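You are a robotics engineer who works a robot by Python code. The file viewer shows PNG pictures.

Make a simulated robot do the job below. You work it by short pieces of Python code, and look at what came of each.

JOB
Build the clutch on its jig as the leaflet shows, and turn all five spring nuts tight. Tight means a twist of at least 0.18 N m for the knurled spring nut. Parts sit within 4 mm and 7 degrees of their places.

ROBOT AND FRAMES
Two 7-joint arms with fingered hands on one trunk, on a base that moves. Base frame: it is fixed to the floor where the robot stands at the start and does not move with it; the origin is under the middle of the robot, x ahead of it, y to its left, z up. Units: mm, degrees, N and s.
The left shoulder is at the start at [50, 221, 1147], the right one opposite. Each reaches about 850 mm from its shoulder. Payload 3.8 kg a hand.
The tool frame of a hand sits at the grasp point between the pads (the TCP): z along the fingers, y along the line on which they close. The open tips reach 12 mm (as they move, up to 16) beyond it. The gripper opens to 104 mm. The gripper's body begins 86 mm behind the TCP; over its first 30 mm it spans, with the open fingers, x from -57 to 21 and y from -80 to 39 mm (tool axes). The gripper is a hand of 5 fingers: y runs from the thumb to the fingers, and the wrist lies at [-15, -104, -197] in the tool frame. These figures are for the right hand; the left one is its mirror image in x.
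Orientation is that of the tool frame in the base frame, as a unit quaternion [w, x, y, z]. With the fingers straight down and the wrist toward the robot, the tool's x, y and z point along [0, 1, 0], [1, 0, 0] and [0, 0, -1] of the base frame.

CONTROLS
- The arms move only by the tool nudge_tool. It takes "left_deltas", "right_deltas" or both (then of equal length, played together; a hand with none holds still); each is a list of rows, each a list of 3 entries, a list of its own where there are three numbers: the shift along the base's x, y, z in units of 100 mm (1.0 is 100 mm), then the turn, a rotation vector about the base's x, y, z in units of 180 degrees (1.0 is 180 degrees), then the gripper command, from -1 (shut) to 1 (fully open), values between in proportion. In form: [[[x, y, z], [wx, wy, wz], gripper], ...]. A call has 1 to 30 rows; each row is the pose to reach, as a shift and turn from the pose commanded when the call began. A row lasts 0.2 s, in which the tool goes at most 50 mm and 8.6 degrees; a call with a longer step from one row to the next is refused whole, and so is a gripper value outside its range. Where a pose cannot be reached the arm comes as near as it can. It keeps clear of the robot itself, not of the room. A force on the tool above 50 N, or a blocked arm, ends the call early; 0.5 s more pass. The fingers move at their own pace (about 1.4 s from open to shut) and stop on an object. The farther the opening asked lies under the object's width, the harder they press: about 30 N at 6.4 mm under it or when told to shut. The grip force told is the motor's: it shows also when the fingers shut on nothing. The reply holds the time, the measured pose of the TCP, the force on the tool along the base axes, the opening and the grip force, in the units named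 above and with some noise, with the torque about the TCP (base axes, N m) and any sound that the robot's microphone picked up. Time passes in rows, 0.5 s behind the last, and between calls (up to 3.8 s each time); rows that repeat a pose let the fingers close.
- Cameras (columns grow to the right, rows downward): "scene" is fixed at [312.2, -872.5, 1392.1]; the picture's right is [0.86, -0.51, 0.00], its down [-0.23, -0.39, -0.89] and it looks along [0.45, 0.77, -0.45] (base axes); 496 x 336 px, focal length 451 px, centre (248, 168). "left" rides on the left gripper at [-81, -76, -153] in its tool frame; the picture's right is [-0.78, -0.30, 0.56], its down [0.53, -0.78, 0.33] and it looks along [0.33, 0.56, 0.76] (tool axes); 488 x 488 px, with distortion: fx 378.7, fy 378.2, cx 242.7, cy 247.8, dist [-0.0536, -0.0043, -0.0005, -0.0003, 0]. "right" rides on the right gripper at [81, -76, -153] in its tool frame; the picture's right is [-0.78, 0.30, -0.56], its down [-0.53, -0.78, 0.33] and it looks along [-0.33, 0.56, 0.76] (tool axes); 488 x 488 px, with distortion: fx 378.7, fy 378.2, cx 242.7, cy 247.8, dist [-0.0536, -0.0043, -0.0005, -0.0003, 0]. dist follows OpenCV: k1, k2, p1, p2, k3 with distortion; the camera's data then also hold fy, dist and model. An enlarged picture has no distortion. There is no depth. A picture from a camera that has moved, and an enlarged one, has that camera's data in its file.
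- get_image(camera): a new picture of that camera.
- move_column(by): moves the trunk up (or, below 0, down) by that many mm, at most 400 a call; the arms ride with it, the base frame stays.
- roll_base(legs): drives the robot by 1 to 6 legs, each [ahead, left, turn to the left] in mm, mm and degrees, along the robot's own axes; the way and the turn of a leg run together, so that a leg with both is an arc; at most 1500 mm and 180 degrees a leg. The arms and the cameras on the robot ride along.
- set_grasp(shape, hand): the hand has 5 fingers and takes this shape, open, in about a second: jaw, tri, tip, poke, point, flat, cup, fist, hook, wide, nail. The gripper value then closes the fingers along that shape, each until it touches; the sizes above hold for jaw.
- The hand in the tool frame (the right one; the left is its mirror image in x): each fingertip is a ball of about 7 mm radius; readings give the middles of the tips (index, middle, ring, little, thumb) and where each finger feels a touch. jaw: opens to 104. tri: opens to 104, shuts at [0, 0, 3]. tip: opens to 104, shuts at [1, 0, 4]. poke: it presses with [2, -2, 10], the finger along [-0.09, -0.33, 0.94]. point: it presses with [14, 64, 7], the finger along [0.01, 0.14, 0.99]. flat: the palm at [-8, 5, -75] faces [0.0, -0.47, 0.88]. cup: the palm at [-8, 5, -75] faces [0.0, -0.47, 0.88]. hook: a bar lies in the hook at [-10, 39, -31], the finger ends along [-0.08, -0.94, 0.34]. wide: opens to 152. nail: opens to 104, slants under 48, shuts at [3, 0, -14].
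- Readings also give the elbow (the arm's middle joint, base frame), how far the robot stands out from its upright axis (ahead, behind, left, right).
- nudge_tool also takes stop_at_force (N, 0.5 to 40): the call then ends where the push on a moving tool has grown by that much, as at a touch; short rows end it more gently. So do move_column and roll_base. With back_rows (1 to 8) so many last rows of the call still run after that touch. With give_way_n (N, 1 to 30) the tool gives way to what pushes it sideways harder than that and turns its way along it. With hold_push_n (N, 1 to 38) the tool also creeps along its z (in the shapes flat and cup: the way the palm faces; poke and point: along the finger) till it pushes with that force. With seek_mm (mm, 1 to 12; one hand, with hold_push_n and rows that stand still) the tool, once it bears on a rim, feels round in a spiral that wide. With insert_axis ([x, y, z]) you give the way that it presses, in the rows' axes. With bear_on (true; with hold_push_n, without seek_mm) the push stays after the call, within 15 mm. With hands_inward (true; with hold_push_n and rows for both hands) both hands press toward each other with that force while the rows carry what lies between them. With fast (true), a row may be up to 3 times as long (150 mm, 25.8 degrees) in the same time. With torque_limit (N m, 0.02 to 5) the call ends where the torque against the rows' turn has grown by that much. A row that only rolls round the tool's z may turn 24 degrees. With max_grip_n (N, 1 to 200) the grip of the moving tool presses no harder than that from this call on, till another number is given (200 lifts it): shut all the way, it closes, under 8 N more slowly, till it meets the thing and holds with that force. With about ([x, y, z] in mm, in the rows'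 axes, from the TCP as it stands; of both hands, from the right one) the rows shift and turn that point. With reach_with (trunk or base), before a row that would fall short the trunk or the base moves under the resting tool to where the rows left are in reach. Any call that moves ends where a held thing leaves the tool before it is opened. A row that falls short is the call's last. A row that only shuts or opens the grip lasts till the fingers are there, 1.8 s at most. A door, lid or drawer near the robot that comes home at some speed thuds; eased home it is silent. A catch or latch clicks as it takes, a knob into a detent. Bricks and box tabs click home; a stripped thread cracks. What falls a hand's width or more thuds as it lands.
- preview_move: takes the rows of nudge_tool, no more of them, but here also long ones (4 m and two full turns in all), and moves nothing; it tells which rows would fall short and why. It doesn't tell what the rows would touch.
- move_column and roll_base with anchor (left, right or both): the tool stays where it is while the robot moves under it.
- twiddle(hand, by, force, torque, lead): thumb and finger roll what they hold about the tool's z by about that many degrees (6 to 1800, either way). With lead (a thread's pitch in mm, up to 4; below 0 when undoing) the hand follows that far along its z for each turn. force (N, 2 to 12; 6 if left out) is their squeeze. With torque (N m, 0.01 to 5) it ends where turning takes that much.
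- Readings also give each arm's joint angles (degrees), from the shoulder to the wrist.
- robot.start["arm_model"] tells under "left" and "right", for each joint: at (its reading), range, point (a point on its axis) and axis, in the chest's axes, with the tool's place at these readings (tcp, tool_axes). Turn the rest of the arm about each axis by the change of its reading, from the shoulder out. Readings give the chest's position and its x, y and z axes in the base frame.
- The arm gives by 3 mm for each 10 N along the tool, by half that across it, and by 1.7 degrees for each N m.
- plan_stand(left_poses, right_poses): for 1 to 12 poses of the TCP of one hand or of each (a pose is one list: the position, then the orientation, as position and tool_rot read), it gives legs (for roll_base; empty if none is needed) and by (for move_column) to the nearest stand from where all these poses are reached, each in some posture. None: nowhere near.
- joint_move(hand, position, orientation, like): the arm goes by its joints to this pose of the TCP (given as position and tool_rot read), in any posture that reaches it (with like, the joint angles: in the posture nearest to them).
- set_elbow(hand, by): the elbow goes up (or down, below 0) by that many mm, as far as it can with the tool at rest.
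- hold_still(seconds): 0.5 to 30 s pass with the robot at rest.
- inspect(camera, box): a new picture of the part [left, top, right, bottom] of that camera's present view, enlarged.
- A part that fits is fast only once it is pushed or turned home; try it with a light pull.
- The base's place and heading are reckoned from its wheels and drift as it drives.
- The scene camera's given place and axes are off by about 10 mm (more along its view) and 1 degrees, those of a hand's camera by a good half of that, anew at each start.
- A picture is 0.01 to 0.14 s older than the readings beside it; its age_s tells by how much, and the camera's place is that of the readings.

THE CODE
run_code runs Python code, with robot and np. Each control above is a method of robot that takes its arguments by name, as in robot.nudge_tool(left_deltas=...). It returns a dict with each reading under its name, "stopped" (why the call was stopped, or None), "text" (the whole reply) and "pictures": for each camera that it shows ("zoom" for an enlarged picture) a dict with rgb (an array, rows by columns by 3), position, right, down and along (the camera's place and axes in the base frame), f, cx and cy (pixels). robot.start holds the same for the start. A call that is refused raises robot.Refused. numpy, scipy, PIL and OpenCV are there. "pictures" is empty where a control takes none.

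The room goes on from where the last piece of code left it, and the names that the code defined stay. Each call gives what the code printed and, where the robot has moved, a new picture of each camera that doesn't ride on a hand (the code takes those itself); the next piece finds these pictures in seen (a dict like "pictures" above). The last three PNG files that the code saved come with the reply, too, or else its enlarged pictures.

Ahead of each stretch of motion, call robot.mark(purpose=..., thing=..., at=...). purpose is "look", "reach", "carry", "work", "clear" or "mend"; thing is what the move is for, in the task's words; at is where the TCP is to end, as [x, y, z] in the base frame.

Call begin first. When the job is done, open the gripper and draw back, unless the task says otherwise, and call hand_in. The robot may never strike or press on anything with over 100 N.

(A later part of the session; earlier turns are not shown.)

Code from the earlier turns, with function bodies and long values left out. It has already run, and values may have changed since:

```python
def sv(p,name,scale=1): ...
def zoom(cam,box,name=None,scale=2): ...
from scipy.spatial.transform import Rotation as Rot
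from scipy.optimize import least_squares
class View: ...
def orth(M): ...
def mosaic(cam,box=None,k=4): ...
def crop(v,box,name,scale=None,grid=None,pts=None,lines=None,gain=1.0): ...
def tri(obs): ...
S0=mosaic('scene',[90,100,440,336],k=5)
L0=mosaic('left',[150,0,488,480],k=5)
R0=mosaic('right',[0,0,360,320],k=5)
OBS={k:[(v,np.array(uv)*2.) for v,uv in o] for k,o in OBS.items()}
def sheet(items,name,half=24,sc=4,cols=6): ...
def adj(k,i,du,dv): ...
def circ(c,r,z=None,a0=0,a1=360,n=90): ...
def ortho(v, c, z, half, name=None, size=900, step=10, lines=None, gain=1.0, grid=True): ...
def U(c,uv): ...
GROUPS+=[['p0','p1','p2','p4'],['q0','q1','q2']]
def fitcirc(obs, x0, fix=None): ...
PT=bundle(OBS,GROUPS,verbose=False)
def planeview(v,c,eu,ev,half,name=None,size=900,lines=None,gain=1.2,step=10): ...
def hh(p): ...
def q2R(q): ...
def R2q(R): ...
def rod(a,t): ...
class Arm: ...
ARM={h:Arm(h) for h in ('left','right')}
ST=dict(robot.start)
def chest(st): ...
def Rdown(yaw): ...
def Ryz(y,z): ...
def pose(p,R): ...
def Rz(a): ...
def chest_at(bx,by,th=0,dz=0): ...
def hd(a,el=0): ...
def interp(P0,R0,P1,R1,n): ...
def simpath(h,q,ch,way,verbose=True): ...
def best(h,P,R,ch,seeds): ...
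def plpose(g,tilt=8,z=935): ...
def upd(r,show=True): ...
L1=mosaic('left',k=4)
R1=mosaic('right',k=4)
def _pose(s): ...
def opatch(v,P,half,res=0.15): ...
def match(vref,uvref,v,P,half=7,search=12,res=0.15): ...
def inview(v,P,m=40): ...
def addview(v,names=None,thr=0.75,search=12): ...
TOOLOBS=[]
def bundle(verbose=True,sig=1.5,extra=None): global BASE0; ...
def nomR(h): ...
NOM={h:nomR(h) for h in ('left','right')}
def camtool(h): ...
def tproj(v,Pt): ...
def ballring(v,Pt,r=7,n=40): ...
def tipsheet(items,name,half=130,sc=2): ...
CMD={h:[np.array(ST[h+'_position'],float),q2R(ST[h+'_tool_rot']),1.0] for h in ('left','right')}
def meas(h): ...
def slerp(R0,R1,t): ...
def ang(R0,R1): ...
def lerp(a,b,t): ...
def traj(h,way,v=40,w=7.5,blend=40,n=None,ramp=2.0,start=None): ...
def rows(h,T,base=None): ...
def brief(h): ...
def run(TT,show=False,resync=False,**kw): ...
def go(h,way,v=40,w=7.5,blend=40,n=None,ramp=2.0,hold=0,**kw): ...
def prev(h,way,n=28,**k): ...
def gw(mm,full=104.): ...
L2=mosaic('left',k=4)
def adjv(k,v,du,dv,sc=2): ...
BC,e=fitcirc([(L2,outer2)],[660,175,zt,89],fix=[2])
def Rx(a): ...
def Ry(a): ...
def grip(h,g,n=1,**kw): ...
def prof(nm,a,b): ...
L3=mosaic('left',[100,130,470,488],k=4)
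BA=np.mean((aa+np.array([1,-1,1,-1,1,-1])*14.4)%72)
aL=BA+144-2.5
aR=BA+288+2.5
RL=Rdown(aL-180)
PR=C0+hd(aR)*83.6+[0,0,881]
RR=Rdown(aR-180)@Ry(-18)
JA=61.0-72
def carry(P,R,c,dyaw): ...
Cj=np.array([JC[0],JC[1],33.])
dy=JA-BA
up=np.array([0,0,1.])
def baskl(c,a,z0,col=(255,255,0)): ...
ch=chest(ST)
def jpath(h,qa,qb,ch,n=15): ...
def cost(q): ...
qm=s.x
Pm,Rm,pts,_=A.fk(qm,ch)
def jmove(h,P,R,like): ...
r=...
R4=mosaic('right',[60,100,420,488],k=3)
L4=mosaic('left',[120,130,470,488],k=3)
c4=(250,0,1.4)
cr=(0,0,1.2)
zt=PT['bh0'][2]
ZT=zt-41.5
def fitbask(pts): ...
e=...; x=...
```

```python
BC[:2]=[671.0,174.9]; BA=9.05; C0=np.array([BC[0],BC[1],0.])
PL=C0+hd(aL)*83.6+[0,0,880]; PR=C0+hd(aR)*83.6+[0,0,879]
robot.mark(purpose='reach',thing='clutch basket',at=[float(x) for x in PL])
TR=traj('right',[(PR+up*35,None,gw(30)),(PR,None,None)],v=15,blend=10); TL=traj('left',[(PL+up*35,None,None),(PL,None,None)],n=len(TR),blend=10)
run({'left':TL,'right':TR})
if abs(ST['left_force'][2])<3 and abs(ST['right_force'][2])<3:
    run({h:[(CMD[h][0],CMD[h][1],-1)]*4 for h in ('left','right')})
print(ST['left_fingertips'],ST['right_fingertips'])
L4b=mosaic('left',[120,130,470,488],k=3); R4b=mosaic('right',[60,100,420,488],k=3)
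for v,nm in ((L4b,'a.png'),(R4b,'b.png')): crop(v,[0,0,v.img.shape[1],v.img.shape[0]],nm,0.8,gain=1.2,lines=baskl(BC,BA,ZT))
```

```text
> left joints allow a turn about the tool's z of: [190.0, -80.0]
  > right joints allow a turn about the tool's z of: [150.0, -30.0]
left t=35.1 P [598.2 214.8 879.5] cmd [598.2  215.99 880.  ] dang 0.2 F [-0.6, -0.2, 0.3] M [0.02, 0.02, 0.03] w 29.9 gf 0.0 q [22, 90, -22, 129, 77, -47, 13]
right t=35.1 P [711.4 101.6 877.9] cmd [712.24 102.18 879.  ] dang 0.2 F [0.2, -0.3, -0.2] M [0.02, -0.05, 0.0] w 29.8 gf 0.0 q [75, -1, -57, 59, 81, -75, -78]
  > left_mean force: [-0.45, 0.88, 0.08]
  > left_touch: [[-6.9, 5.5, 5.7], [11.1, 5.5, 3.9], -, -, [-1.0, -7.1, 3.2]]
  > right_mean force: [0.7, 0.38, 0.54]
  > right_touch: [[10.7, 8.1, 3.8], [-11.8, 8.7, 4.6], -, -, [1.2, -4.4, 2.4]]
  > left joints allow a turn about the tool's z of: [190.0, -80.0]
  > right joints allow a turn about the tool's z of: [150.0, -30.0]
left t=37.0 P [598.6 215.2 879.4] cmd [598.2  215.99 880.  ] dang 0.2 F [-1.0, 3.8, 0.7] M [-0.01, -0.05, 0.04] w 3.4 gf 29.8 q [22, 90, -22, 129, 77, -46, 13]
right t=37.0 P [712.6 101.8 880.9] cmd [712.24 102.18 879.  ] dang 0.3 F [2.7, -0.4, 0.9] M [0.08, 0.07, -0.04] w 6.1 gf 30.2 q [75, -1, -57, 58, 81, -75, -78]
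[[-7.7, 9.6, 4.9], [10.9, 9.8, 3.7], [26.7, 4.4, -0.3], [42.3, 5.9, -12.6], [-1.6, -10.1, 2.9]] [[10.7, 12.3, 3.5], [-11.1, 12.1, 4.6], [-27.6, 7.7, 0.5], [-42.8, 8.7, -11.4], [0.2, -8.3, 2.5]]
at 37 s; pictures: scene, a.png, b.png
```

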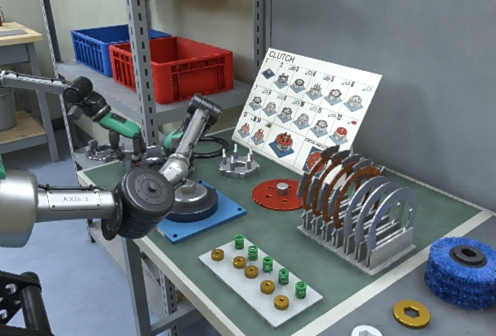

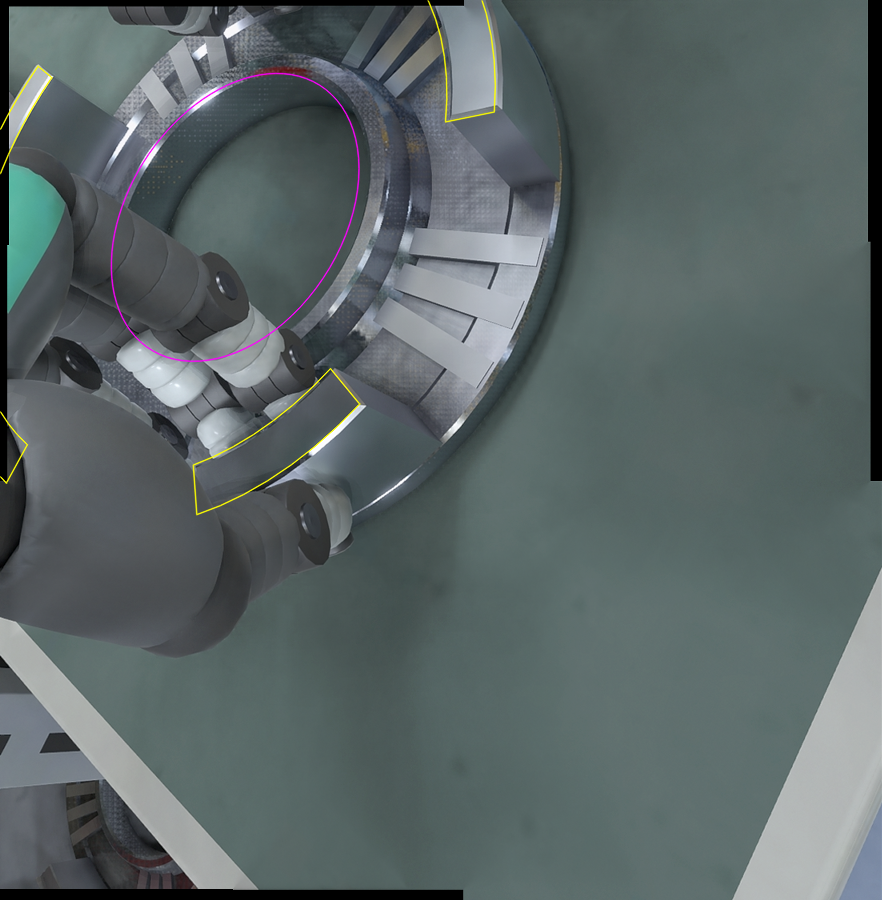

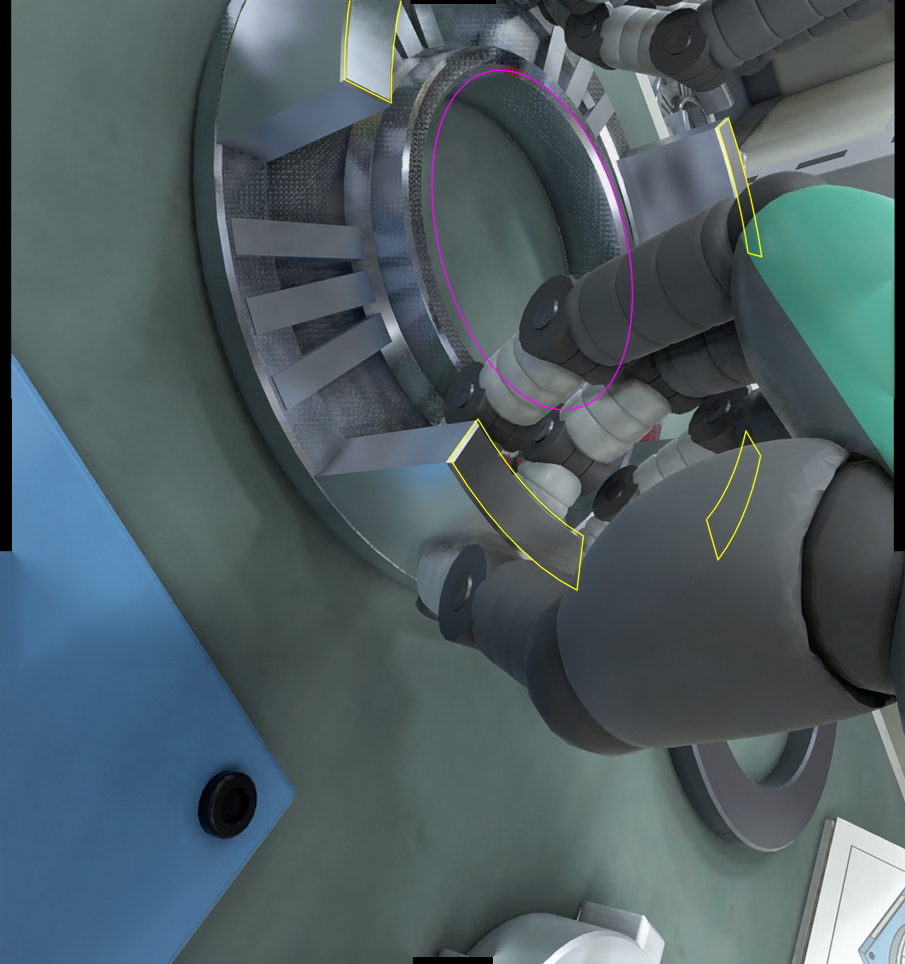

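```python
OBJ=[C0.copy(),np.eye(3),-1.]   # pose of the carried basket, z counted from its rest on the bench
REL={h:(CMD[h][0]-C0,CMD[h][1].copy()) for h in ('left','right')}
def go2(way,hold=0,v=25,w=5,blend=30,n=None,ramp=2.0,**kw):
    T=traj('left',way,v,w,blend,n,ramp,start=OBJ); T+=[T[-1]]*hold
    r=run({h:[(P+R@REL[h][0],R@REL[h][1],g) for P,R,g in T] for h in REL},**kw); OBJ[:]=T[-1]; return r
robot.mark(purpose='carry',thing='clutch basket',at=[596,8,913])
go2([(C0+up*30,None,None)],v=8,hold=3)
print(ST['left_fingertips'],ST['right_fingertips'])
L5=mosaic('left',[120,130,470,488],k=3); R5=mosaic('right',[60,100,420,488],k=3)
for v,nm in ((L5,'a.png'),(R5,'b.png')): crop(v,[0,0,v.img.shape[1],v.img.shape[0]],nm,0.8,gain=1.2,lines=baskl(BC,BA,ZT+29))
```

```text
> left_mean force: [-2.2, 2.75, -8.87]
  > left_touch: [[-6.7, 6.6, 4.1], [11.5, 5.2, 4.8], -, -, [-1.1, -6.7, 2.7]]
  > right_mean force: [1.67, -2.62, -9.1]
  > right_touch: [[14.7, 7.6, 3.3], [-9.5, 4.5, 2.9], -, -, [5.5, -6.0, 3.1]]
  > left joints allow a turn about the tool's z of: [190.0, -80.0]
  > right joints allow a turn about the tool's z of: [150.0, -30.0]
left t=39.3 P [600.  216.4 908.6] cmd [598.2  215.99 910.  ] dang 0.5 F [-2.5, 1.6, -8.5] M [-0.04, 0.08, 0.01] w 3.1 gf 29.7 q [25, 92, -19, 129, 82, -49, 12]
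right t=39.3 P [712.5 103.3 908.6] cmd [712.24 102.18 909.  ] dang 0.3 F [1.9, -0.9, -7.8] M [0.06, -0.08, -0.16] w 5.2 gf 30.3 q [78, -1, -57, 59, 83, -77, -76]
[[-7.7, 9.6, 4.9], [10.3, 11.3, 3.7], [26.7, 4.4, -0.3], [42.3, 5.9, -12.6], [0.4, -10.6, 3.4]] [[13.9, 9.6, 4.0], [-9.8, 9.5, 4.2], [-27.6, 7.7, 0.5], [-42.8, 8.7, -11.4], [5.7, -11.2, 3.4]]
at 39 s; pictures: scene, a.png, b.png
```

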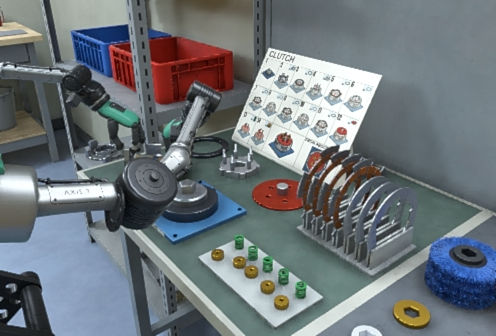

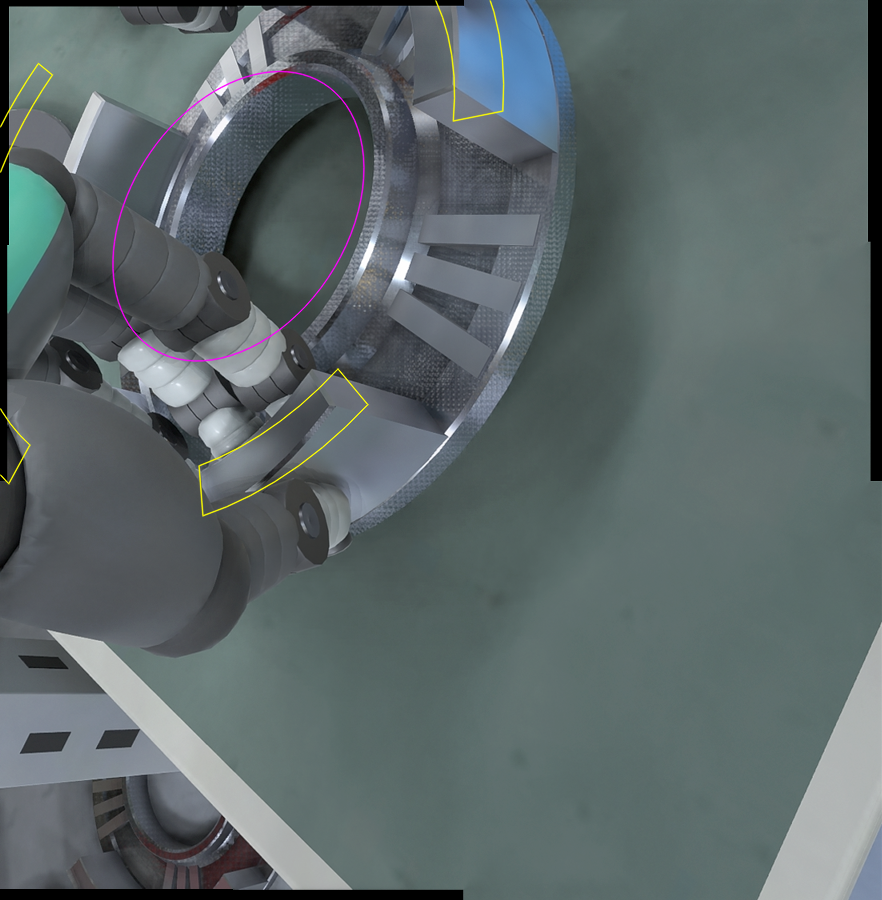

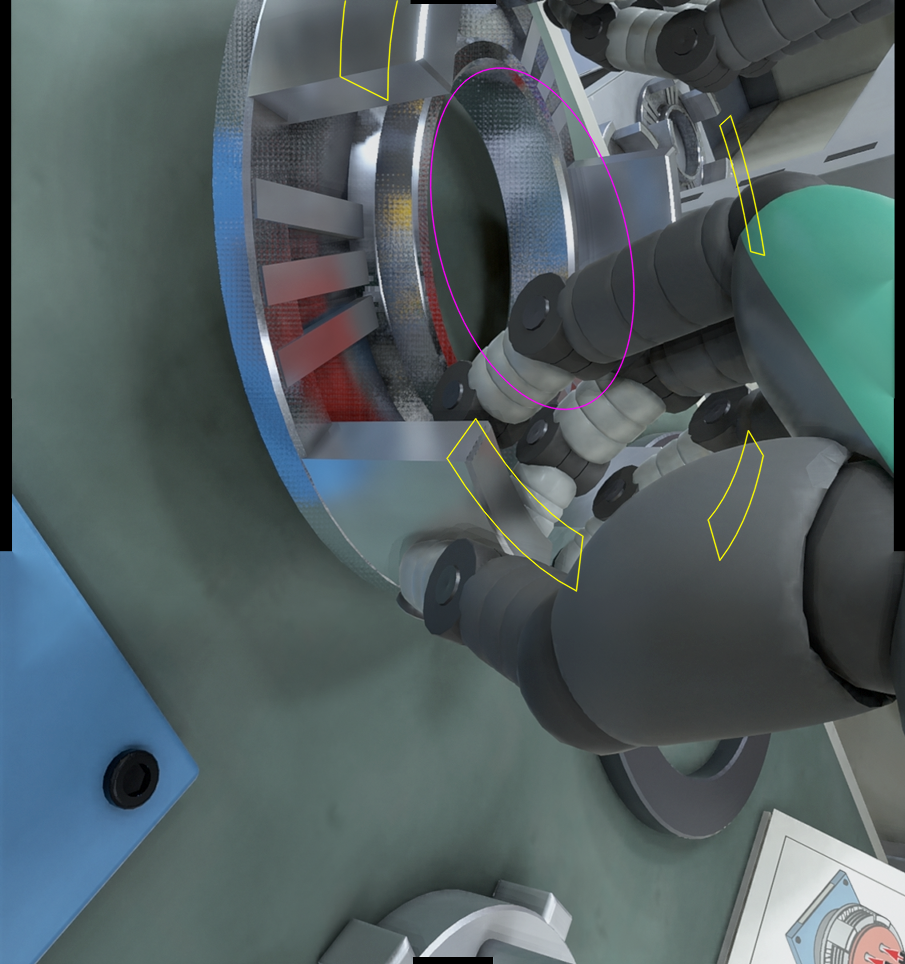

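```python
def bpt(k,side,r,z): return r*hd(72*k+side*14.4)+[0,0,z]
def fitpose(obs,x0,prior=None):
    # obs: [(view,uv,point in the part's frame)]; x = position, rotation vector in degrees
    def f(x):
        R=Rot.from_rotvec(np.radians(x[3:])).as_matrix()
        r=[(v.proj(x[:3]+R@p)-uv)*np.linalg.norm(x[:3]+R@p-v.pos0)/v.f for v,uv,p in obs]
        return np.concatenate(r)
    s=least_squares(f,np.array(x0,float),loss='soft_l1',f_scale=0.5)
    return s.x[:3],Rot.from_rotvec(np.radians(s.x[3:])).as_matrix(),np.linalg.norm(f(s.x).reshape(-1,2),axis=1)
A_=lambda p:np.array(p)/0.8
ob=[(L5,A_((313,372)),bpt(2,1,78,41.5)),(L5,A_((329,405)),bpt(2,1,89,41.5)),(L5,A_((414,104)),bpt(3,-1,78,41.5)),(L5,A_((449,88)),bpt(3,-1,89,41.5)),(L5,A_((556,152)),bpt(3,-1,89,7.5)),(L5,A_((446,435)),bpt(2,1,89,7.5)),(L5,A_((96,92)),bpt(0,-1,89,41.5)),
(R5,A_((421,62)),bpt(3,1,89,41.5)),(R5,A_((449,92)),bpt(3,1,78,41.5)),(R5,A_((250,97)),bpt(3,1,89,7.5)),(R5,A_((487,422)),bpt(4,-1,78,41.5)),(R5,A_((466,460)),bpt(4,-1,89,41.5)),(R5,A_((302,457)),bpt(4,-1,89,7.5)),(R5,A_((668,156)),bpt(1,1,78,41.5))]
p,R,e=fitpose(ob,[671,175,875,0,0,9]); print(p,R[:,2],np.degrees(np.arccos(R[2,2])),e)
rim=p+circ([0,0,0],89.3)@R.T; print(rim[:,2].min(),rim[np.argmin(rim[:,2])],ZT)
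```

```text
[665.34 168.63 872.75] [0.19 0.17 0.97] 14.679409965350144 [1.1  0.36 1.32 0.21 1.2  0.56 0.46 0.75 0.25 0.66 0.1  0.12 0.29 2.16]
850.12379874683 [731.47 224.21 850.12] 850.6342403282698
at 39 s; pictures: none, as the robot has not moved
```

```python
def inb(h,Pt,Pt0,Rt,p,R):
    q=R.T@(Pt0+Rt@np.array(Pt)-p); return np.array([np.hypot(q[0],q[1]),(np.degrees(np.arctan2(q[1],q[0]))+36)%72-36,q[2]])
for h,P0,R0_,b,a in (('left',np.array([598.4,215.2,879.5]),RL,[[-7.7,9.6,4.9],[10.9,9.8,3.7],[-1.6,-10.1,2.9]],[ST['left_fingertips'][i] for i in (0,1,4)]),('right',np.array([712.3,101.8,879.5]),RR,[[10.7,12.3,3.5],[-11.1,12.1,4.6],[0.2,-8.3,2.5]],[ST['right_fingertips'][i] for i in (0,1,4)])):
    for x,y in zip(b,a): print(h,inb(h,x,P0,R0_,np.array([BC[0],BC[1],ZT]),Rz(BA)),inb(h,y,*meas(h),p,R))
```

```text
left [73.9   3.95 23.97] [73.4   2.73 24.27]
left [ 73.96 -10.51  25.17] [ 72.81 -10.83  29.74]
left [93.16 -1.14 25.97] [93.59 -2.87 25.95]
right [72.25 -4.83 22.23] [72.36 -3.76 22.65]
right [72.83 11.87 27.92] [73.13 12.18 35.06]
right [92.26  2.79 26.43] [92.76  2.07 26.49]
at 39 s; pictures: none, as the robot has not moved
```

```python
def az(v,uv):
    o,d=v.ray(np.array(uv,float)); return o[:2],d[:2]/np.linalg.norm(d[:2])
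def x2(a,b):
    t=np.linalg.solve(np.c_[a[1],-b[1]],b[0]-a[0]); return a[0]+a[1]*t[0]
sl=az(S0,(132*2,100*2)); sm=az(S0,(146*2,100*2)); sr=az(S0,(173*2,100*2))
l1=az(L4b,A_((70,642))); l2=az(L4b,A_((70,693))); l3=az(L4b,A_((70,787)))
print([x2(a,b).round() for a,b in ((sr,l1),(sm,l2),(sl,l3))])
print(S0.onz(np.array([(150,40),(300,10)])*2.,960))
aL=BA+72+7.3; aR=BA+288-7.3
PL=C0+hd(aL)*83.6+[0,0,881]; PR=C0+hd(aR)*83.6+[0,0,881]
ch=chest(ST)
for tl in (0,8,12):
    RL=Rdown(aL-180)@Ry(tl); RR=Rdown(aR-180)@Ry(-tl)
    print(tl,'wrists',PL+RL@np.array([15,-104,-197.]),PR+RR@np.array([-15,-104,-197.]),'cam',PL+RL@NOM['left'][0])
    for h,P,R in (('left',PL,RL),('right',PR,RR)):
        Pj,Rj=carry(P,R,Cj,dy)
        simpath(h,np.array(ST[h+'_joint angles']),ch,[('pre',P+up*40,R),('g',P,R),('up',P+up*90,R),('over',Pj+up*57,Rj),('jig',Pj,Rj)])
```

```text
[array([739., 364.]), array([704., 361.]), array([699., 401.])]
[[703.74 316.16 960.  ]
 [898.51 319.58 960.  ]]
0 wrists [ 691.4   361.99 1078.  ] [ 748.51    3.4  1078.  ] cam [ 594.63  336.77 1034.2 ]
  pre      err 0.0 marg 16 step 13 [ 61.  54. -34.  81. 101. -99. -71.] [ 377.  399. 1029.]
  g        err 0.0 marg 19 step 3 [ 58.  55. -37.  80. 101. -94. -75.] [ 369.  401. 1022.]
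  up       err 0.0 marg 15 step 4 [  71.   56.  -40.   80.  106. -100.  -68.] [ 384.  405. 1059.]
  over     err 0.0 marg 15 step 4 [ 85.  30. -59.  77. 106. -95. -65.] [ 477.  297. 1070.]
  jig      err 0.0 marg 23 step 3 [ 80.  31. -62.  77. 105. -90. -68.] [ 470.  302. 1050.]
  pre      err 0.0 marg 16 step 6 [ 86.  -7. -59.  45.  90. -85. -63.] [ 500. -208. 1070.]
  g        err 0.0 marg 16 step 2 [ 83.  -7. -62.  43.  90. -81. -66.] [ 497. -208. 1054.]
  up       err 0.0 marg 16 step 3 [ 92.  -7. -61.  43.  95. -87. -61.] [ 505. -208. 1101.]
  over     err 0.0 marg 24 step 13 [ 79.  43. -57.  98. 101. -82. -38.] [ 441. -452. 1060.]
  jig      err 0.0 marg 36 step 3 [ 74.  44. -59.  99.  98. -76. -42.] [ 430. -456. 1040.]
8 wrists [ 663.84  362.78 1078.17] [ 722.57   -5.91 1078.17] cam [ 574.1   337.36 1021.44]
  pre      err 0.0 marg 18 step 13 [ 55.  58. -29.  89. 101. -92. -74.] [ 352.  413. 1025.]
  g        err 0.0 marg 26 step 2 [ 51.  59. -31.  88. 100. -87. -78.] [ 344.  414. 1017.]
  up       err 0.0 marg 20 step 4 [ 64.  60. -33.  88. 104. -95. -71.] [ 361.  416. 1049.]
  over     err 0.0 marg 21 step 4 [ 79.  34. -53.  85. 101. -91. -66.] [ 464.  314. 1052.]
  jig      err 0.0 marg 27 step 3 [ 75.  35. -56.  86. 100. -86. -70.] [ 454.  319. 1032.]
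  pre      err 0.0 marg 22 step 8 [ 81.  -1. -59.  59.  85. -80. -61.] [ 500. -238. 1047.]
  g        err 0.0 marg 22 step 2 [ 78.  -1. -61.  58.  85. -76. -63.] [ 496. -241. 1032.]
  up       err 0.0 marg 22 step 3 [ 88.  -1. -60.  58.  90. -81. -58.] [ 507. -239. 1080.]
  over     err 0.0 marg 29 step 9 [ 77.  46. -55. 105.  95. -77. -39.] [ 429. -464. 1054.]
  jig      err 0.0 marg 38 step 3 [ 71.  47. -57. 106.  92. -71. -42.] [ 417. -468. 1035.]
12 wrists [ 650.13  363.18 1076.81] [ 709.65  -10.55 1076.81] cam [ 564.56  337.63 1014.01]
  pre      err 0.0 marg 18 step 11 [ 51.  61. -26.  92. 101. -88. -76.] [ 339.  419. 1024.]
  g        err 0.0 marg 30 step 2 [ 47.  61. -28.  92. 100. -83. -79.] [ 331.  420. 1017.]
  up       err 0.0 marg 24 step 4 [ 60.  62. -29.  92. 104. -91. -72.] [ 349.  422. 1046.]
  over     err 0.0 marg 24 step 4 [ 77.  35. -51.  89.  99. -89. -67.] [ 457.  321. 1043.]
  jig      err 0.0 marg 29 step 3 [ 72.  37. -54.  90.  97. -83. -71.] [ 445.  327. 1023.]
  pre      err 0.0 marg 23 step 8 [ 80.   1. -59.  65.  83. -77. -60.] [ 499. -251. 1038.]
  g        err 0.0 marg 25 step 2 [ 77.   2. -62.  64.  82. -73. -62.] [ 494. -254. 1023.]
  up       err 0.0 marg 25 step 3 [ 86.   2. -60.  64.  88. -79. -57.] [ 507. -252. 1071.]
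  over     err 0.0 marg 31 step 9 [ 75.  48. -54. 109.  92. -75. -39.] [ 422. -470. 1051.]
  jig      err 0.0 marg 35 step 3 [ 69.  49. -56. 109.  89. -69. -42.] [ 410. -474. 1033.]
at 39 s; pictures: none, as the robot has not moved
```

```python
robot.mark(purpose='mend',thing='clutch basket',at=[540,190,880])
C1=C0+np.array([-55,-12,0.])
go2([(C0+[-10,-2,12],Rz(1.5),None),(C1+up*4,Rz(8),None),(C1+up*0.5,None,None)],v=12,blend=8,hold=2)
print(ST['left_fingertips'],ST['right_fingertips'])
L5=mosaic('left',[120,130,470,488],k=3); R5=mosaic('right',[60,100,420,488],k=3)
for v,nm in ((L5,'a.png'),(R5,'b.png')): crop(v,[0,0,v.img.shape[1],v.img.shape[0]],nm,0.8,gain=1.2,lines=baskl(C1,BA+8,ZT))
```

```text
> left_touch: [[-6.3, 5.8, 5.1], [11.3, 6.0, 2.9], -, -, [-0.1, -5.7, 2.6]]
  > left hand out of reach, approached as far as the arm can: row 7 (row 7: joint 4 at its end (1 is at the shoulder); short by 3.0 mm and 0.0 degrees)
  > right_touch: [[0.5, 7.6, 3.0], [-11.0, 6.3, 3.6], -, -, [0.6, -4.8, 2.0]]
  > left joints allow a turn about the tool's z of: [210.0, 0.0]
  > right joints allow a turn about the tool's z of: [150.0, -70.0]
left t=41.2 P [545.6 195.8 884.1] cmd [538.19 193.46 880.5 ] dang 0.3 F [1.2, 1.3, -9.2] M [0.09, -0.09, 0.05] w 4.0 gf 29.9 q [26, 106, -30, 144, 64, -38, 41]
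right t=41.2 P [667.6  94.6 882.4] cmd [666.96  96.63 879.5 ] dang 0.2 F [1.7, -2.7, -4.6] M [0.06, 0.02, 0.06] w 6.3 gf 30.0 q [72, 3, -58, 70, 84, -79, -79]
[[-7.7, 9.6, 4.9], [10.4, 11.2, 3.3], [26.7, 4.4, -0.3], [42.3, 5.9, -12.6], [0.6, -11.2, 2.7]] [[1.3, 10.3, 2.6], [-11.4, 9.3, 3.3], [-27.6, 7.7, 0.5], [-42.8, 8.7, -11.4], [0.3, -10.3, 1.4]]
at 41 s; pictures: scene, a.png, b.png
```

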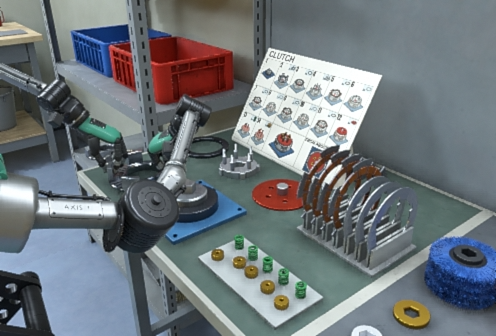

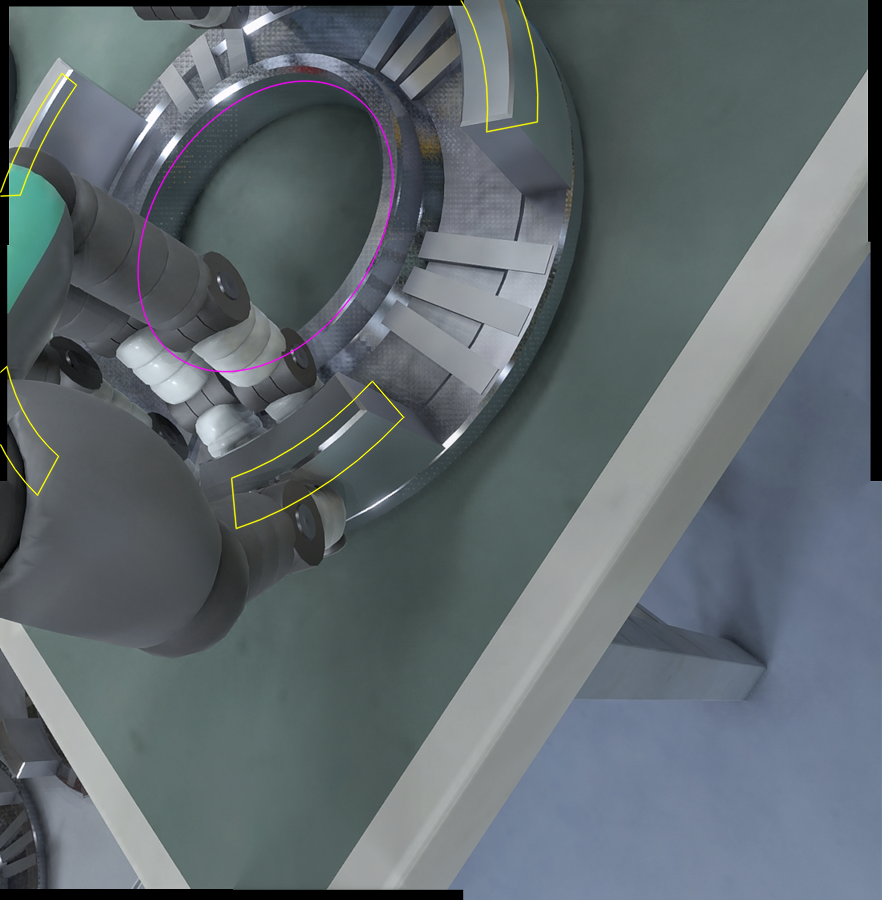

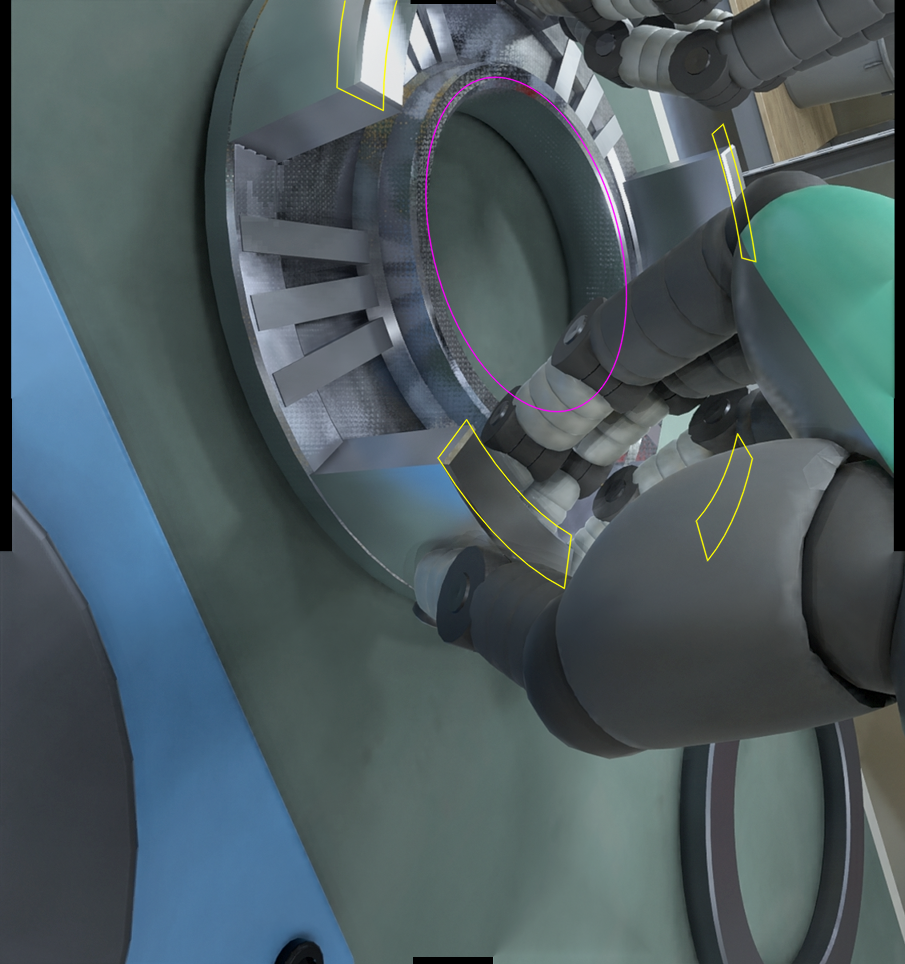

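```python
def simT(h,T,q=None,ch=None):
    A=ARM[h]; ch=ch or chest(ST); q=np.array(ST[h+'_joint angles'],float) if q is None else q; worst=0; mm=999; mj=0; Q=[]
    for P,R,g in T:
        q2,e,ea=A.ik(P,R,q,ch,it=25,center=0.03); mj=max(mj,np.abs(q2-q).max()); q=q2; worst=max(worst,e,3*ea); mm=min(mm,A.margin(q).min()); Q.append(q)
    return worst,mm,mj,np.array(Q)
def run(TT,show=False,resync=False,check=True,**kw):
    n=max(len(T) for T in TT.values()); TT={h:list(T)+[T[-1]]*(n-len(T)) for h,T in TT.items()}
    if check:
        for h,T in TT.items():
            w,mm,mj,Q=simT(h,T)
            if w>1.5 or mj>35: raise RuntimeError('%s: path falls short by %.1f (margin %.0f, step %.0f) end %s'%(h,w,mm,mj,Q[-1].round()))
    k=int(np.ceil(n/30)); cuts=np.linspace(0,n,k+1).round().astype(int)
    for a,b in zip(cuts[:-1],cuts[1:]):
        r=robot.nudge_tool(**{h+'_deltas':rows(h,T[a:b]) for h,T in TT.items()},**kw); upd(r,show)
        short='out of reach' in r['text']
        for h,T in TT.items():
            if r['stopped'] or resync or short: CMD[h]=[*meas(h),T[b-1][2]]
            else: CMD[h]=list(T[b-1])
        if not show:
            for l in r['text'].split('\n'):
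                key=l.split(':')[0]
                if key not in robot.start and not l.startswith('at ') and 'joints allow' not in l and not('mean force' in l and key.split('_')[0] not in TT): print('  >',l)
        if r['stopped'] or short: print('STOPPED:',r['stopped']); r['stopped']=r['stopped'] or 'short'; break
    for h in TT: brief(h)
    return r
for h in ('left','right'): CMD[h]=[*meas(h),-1.]
run({'left':traj('left',[(CMD['left'][0]+[2.5,0,-5],None,None)],n=3),'right':traj('right',[(CMD['right'][0]+[0.5,0,-3.5],None,None)],n=3)},check=False)
run({'left':[(CMD['left'][0],CMD['left'][1],gw(30,152))]*2,'right':[(CMD['right'][0],CMD['right'][1],gw(28))]*2},check=False)
L5=mosaic('left',[120,130,470,488],k=3); R5=mosaic('right',[60,100,420,488],k=3)
for v,nm in ((L5,'a.png'),(R5,'b.png')): crop(v,[0,0,v.img.shape[1],v.img.shape[0]],nm,0.8,gain=1.2)
```

```text
> left_touch: [[-6.7, 5.8, 4.4], [11.1, 5.2, 3.3], -, -, [0.2, -7.3, 3.1]]
  > right_touch: [[1.1, 6.9, 3.3], [-10.7, 6.2, 3.9], -, -, [-0.6, -6.8, 2.1]]
left t=42.0 P [543.6 195.1 880.4] cmd [548.1 195.8 879.1] dang 0.2 F [-3.2, 2.9, -5.7] M [0.08, -0.1, 0.04] w 4.1 gf 30.0 q [25, 105, -30, 143, 63, -39, 41]
right t=42.0 P [668.   94.6 881.2] cmd [668.1  94.6 878.9] dang 0.3 F [-0.1, -6.2, -0.1] M [0.07, -0.03, 0.08] w 6.4 gf 30.3 q [72, 3, -58, 69, 84, -79, -79]
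  > left_mean force: [-1.21, 0.75, -0.72]
  > right_mean force: [0.33, -1.6, 0.36]
left t=43.6 P [545.8 193.8 879.2] cmd [548.1 195.8 879.1] dang 0.4 F [0.4, 0.2, -0.3] M [-0.01, -0.01, -0.03] w 30.9 gf 0.1 q [25, 104, -30, 143, 63, -39, 41]
right t=43.6 P [668.2  97.4 878.8] cmd [668.1  94.6 878.9] dang 0.4 F [-0.3, 0.6, -0.4] M [0.0, -0.01, -0.01] w 27.2 gf 0.1 q [72, 2, -58, 69, 84, -79, -79]
at 44 s; pictures: scene, a.png, b.png
```

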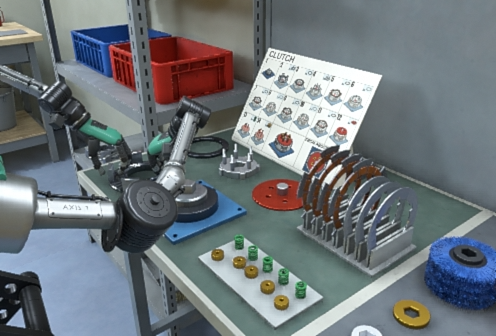

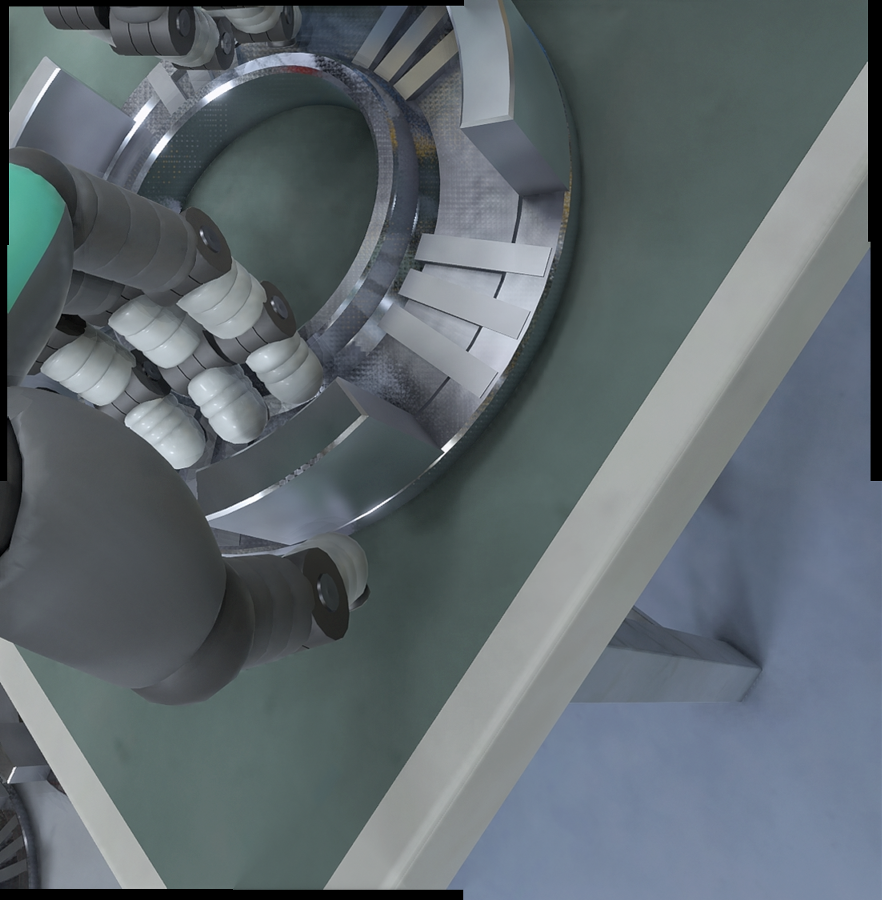

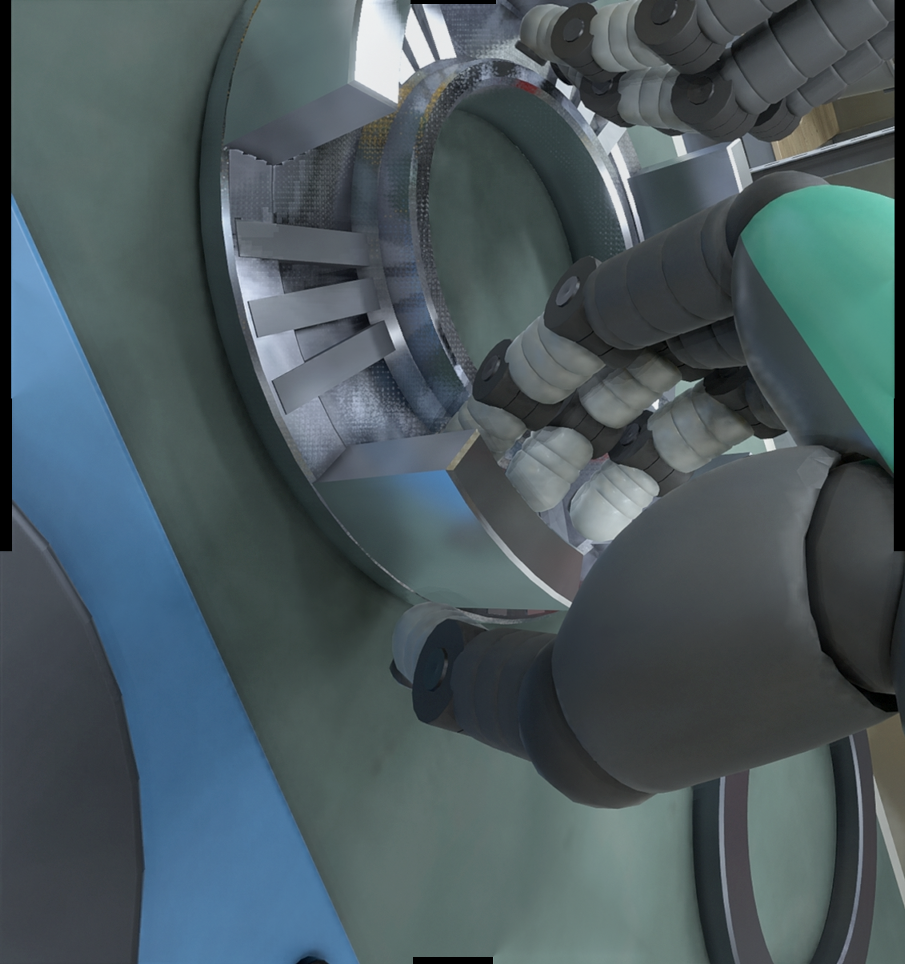

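```python
def toolfromview(v,used=True):
    pos,R=v.pos0,v.R0; p,Rn=NOM[v.cam]; Rt=R@Rn.T; return pos-Rt@p,Rt
def sync(h,v=None):
    P,R=meas(h); Ps=[P];Rs=[R]
    if v is not None: a,b=toolfromview(v); Ps.append(a); Rs.append(b)
    print('sync',h,np.array(Ps)-CMD[h][0])
    CMD[h][0]=np.mean(Ps,0); CMD[h][1]=orth(np.mean(Rs,0))
sync('left',L5); sync('right',R5)
ob=[(L5,A_((338,377)),bpt(2,1,78,41.5)),(L5,A_((367,415)),bpt(2,1,89,41.5)),(L5,A_((461,127)),bpt(3,-1,78,41.5)),(L5,A_((513,118)),bpt(3,-1,89,41.5)),(L5,A_((565,189)),bpt(3,-1,89,7.5)),(L5,A_((444,451)),bpt(2,1,89,7.5)),(L5,A_((46,56)),bpt(0,-1,89,41.5)),(L5,A_((196,472)),bpt(2,-1,78,41.5)),
(R5,A_((352,79)),bpt(3,1,89,41.5)),(R5,A_((397,103)),bpt(3,1,78,41.5)),(R5,A_((226,146)),bpt(3,1,89,7.5)),(R5,A_((478,431)),bpt(4,-1,78,41.5)),(R5,A_((449,469)),bpt(4,-1,89,41.5)),(R5,A_((314,482)),bpt(4,-1,89,7.5)),(R5,A_((730,143)),bpt(1,1,78,41.5))]
p,R,e=fitpose(ob,[620,165,852,0,0,16]); BA=np.degrees(np.arctan2(R[1,0],R[0,0])); print(p,R[:,2],BA,e)
C0=np.array([p[0],p[1],0.])
aL=BA+72+7.3; aR=BA+288-7.3
PL=C0+hd(aL)*83.6+[0,0,880]; PR=C0+hd(aR)*83.6+[0,0,880]
RL=Rdown(aL-180)@Ry(4); RR=Rdown(aR-180)@Ry(-4)
print('wrists',PL+RL@np.array([15,-104,-197.]),PR+RR@np.array([-15,-104,-197.]))
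dy=JA-BA; ch=chest(ST)
for h,P,R in (('left',PL,RL),('right',PR,RR)):
    Pj,Rj=carry(P,R,Cj,dy)
    simpath(h,np.array(ST[h+'_joint angles']),ch,[('pre',P+up*40,R),('g',P,R),('up',P+up*90,R),('over',Pj+up*57,Rj),('jig',Pj,Rj)])
```

```text
sync left [[-2.3  -2.    0.1 ]
 [-3.39 -0.58 -0.12]]
sync right [[ 0.1   2.8  -0.1 ]
 [ 0.61  2.58 -1.55]]
[619.33 162.8  851.19] [-0. -0.  1.] 15.522739920375885 [0.14 0.23 0.38 0.65 0.27 0.35 1.15 0.33 0.61 0.54 0.47 0.93 0.74 0.58 0.61]
wrists [ 604.77  349.84 1077.57] [ 703.32   -4.96 1077.57]
  pre      err 0.0 marg 4 step 16 [ 41.  70. -22. 104. 107. -83. -63.] [ 297.  441. 1045.]
  g        err 0.0 marg 34 step 2 [ 36.  70. -24. 104. 105. -79. -66.] [ 290.  441. 1038.]
  up       err 0.0 marg 26 step 4 [ 49.  70. -23. 104. 109. -89. -59.] [ 308.  441. 1057.]
  over     err 0.0 marg 20 step 6 [ 80.  31. -52.  81. 101. -95. -65.] [ 470.  300. 1053.]
  jig      err 0.0 marg 23 step 3 [ 75.  32. -56.  81. 100. -89. -69.] [ 460.  306. 1034.]
  pre      err 0.0 marg 24 step 7 [ 80.   1. -60.  65.  89. -85. -60.] [ 498. -251. 1040.]
  g        err 0.0 marg 24 step 2 [ 77.   2. -63.  65.  89. -81. -63.] [ 493. -254. 1026.]
  up       err 0.0 marg 24 step 3 [ 87.   1. -62.  65.  95. -86. -57.] [ 506. -252. 1075.]
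  over     err 0.0 marg 31 step 7 [ 78.  45. -57. 102.  98. -79. -39.] [ 434. -459. 1060.]
  jig      err 0.0 marg 39 step 3 [ 73.  46. -59. 102.  95. -73. -42.] [ 423. -463. 1040.]
at 44 s; pictures: none, as the robot has not moved
```

```python
robot.mark(purpose='reach',thing='clutch basket',at=[float(x) for x in PL])
TL=traj('left',[(CMD['left'][0]+[2,0,42],None,None),(PL+up*42,RL,None),(PL,None,None)],v=22,w=7,blend=14)
TR=traj('right',[(PR,RR,None)],n=len(TL))
run({'left':TL,'right':TR})
L6=mosaic('left',[120,130,470,488],k=3); R6=mosaic('right',[60,100,420,488],k=3)
for v,nm in ((L6,'a.png'),(R6,'b.png')): crop(v,[0,0,v.img.shape[1],v.img.shape[0]],nm,0.8,gain=1.2,lines=baskl(C0,BA,851))
for h in ('left','right'):
    print(h,[inb(h,x,*meas(h),np.array([C0[0],C0[1],851]),Rz(BA)).round(1).tolist() for x in ST[h+'_fingertips']])
```

```text
left t=47.1 P [611.9 246.6 877.8] cmd [612.3 246.1 880. ] dang 0.4 F [-0.2, 0.1, -0.1] M [0.02, 0.0, -0.01] w 30.5 gf 0.0 q [37, 71, -25, 104, 106, -78, -66]
right t=47.1 P [654.7  87.  880.9] cmd [656.27  87.8  880.  ] dang 0.5 F [0.5, 0.1, 0.0] M [0.0, 0.01, -0.04] w 27.2 gf 0.1 q [74, 1, -58, 65, 84, -84, -63]
left [[62.6, 13.4, 23.0], [63.2, -3.1, 23.6], [66.6, -15.9, 28.6], [71.7, -27.0, 41.8], [106.4, 7.9, 23.9]]
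right [[63.5, -13.7, 25.2], [62.8, 1.2, 28.2], [67.0, 14.3, 31.8], [72.1, 25.8, 44.7], [104.9, -8.1, 26.6]]
at 47 s; pictures: scene, a.png, b.png
```

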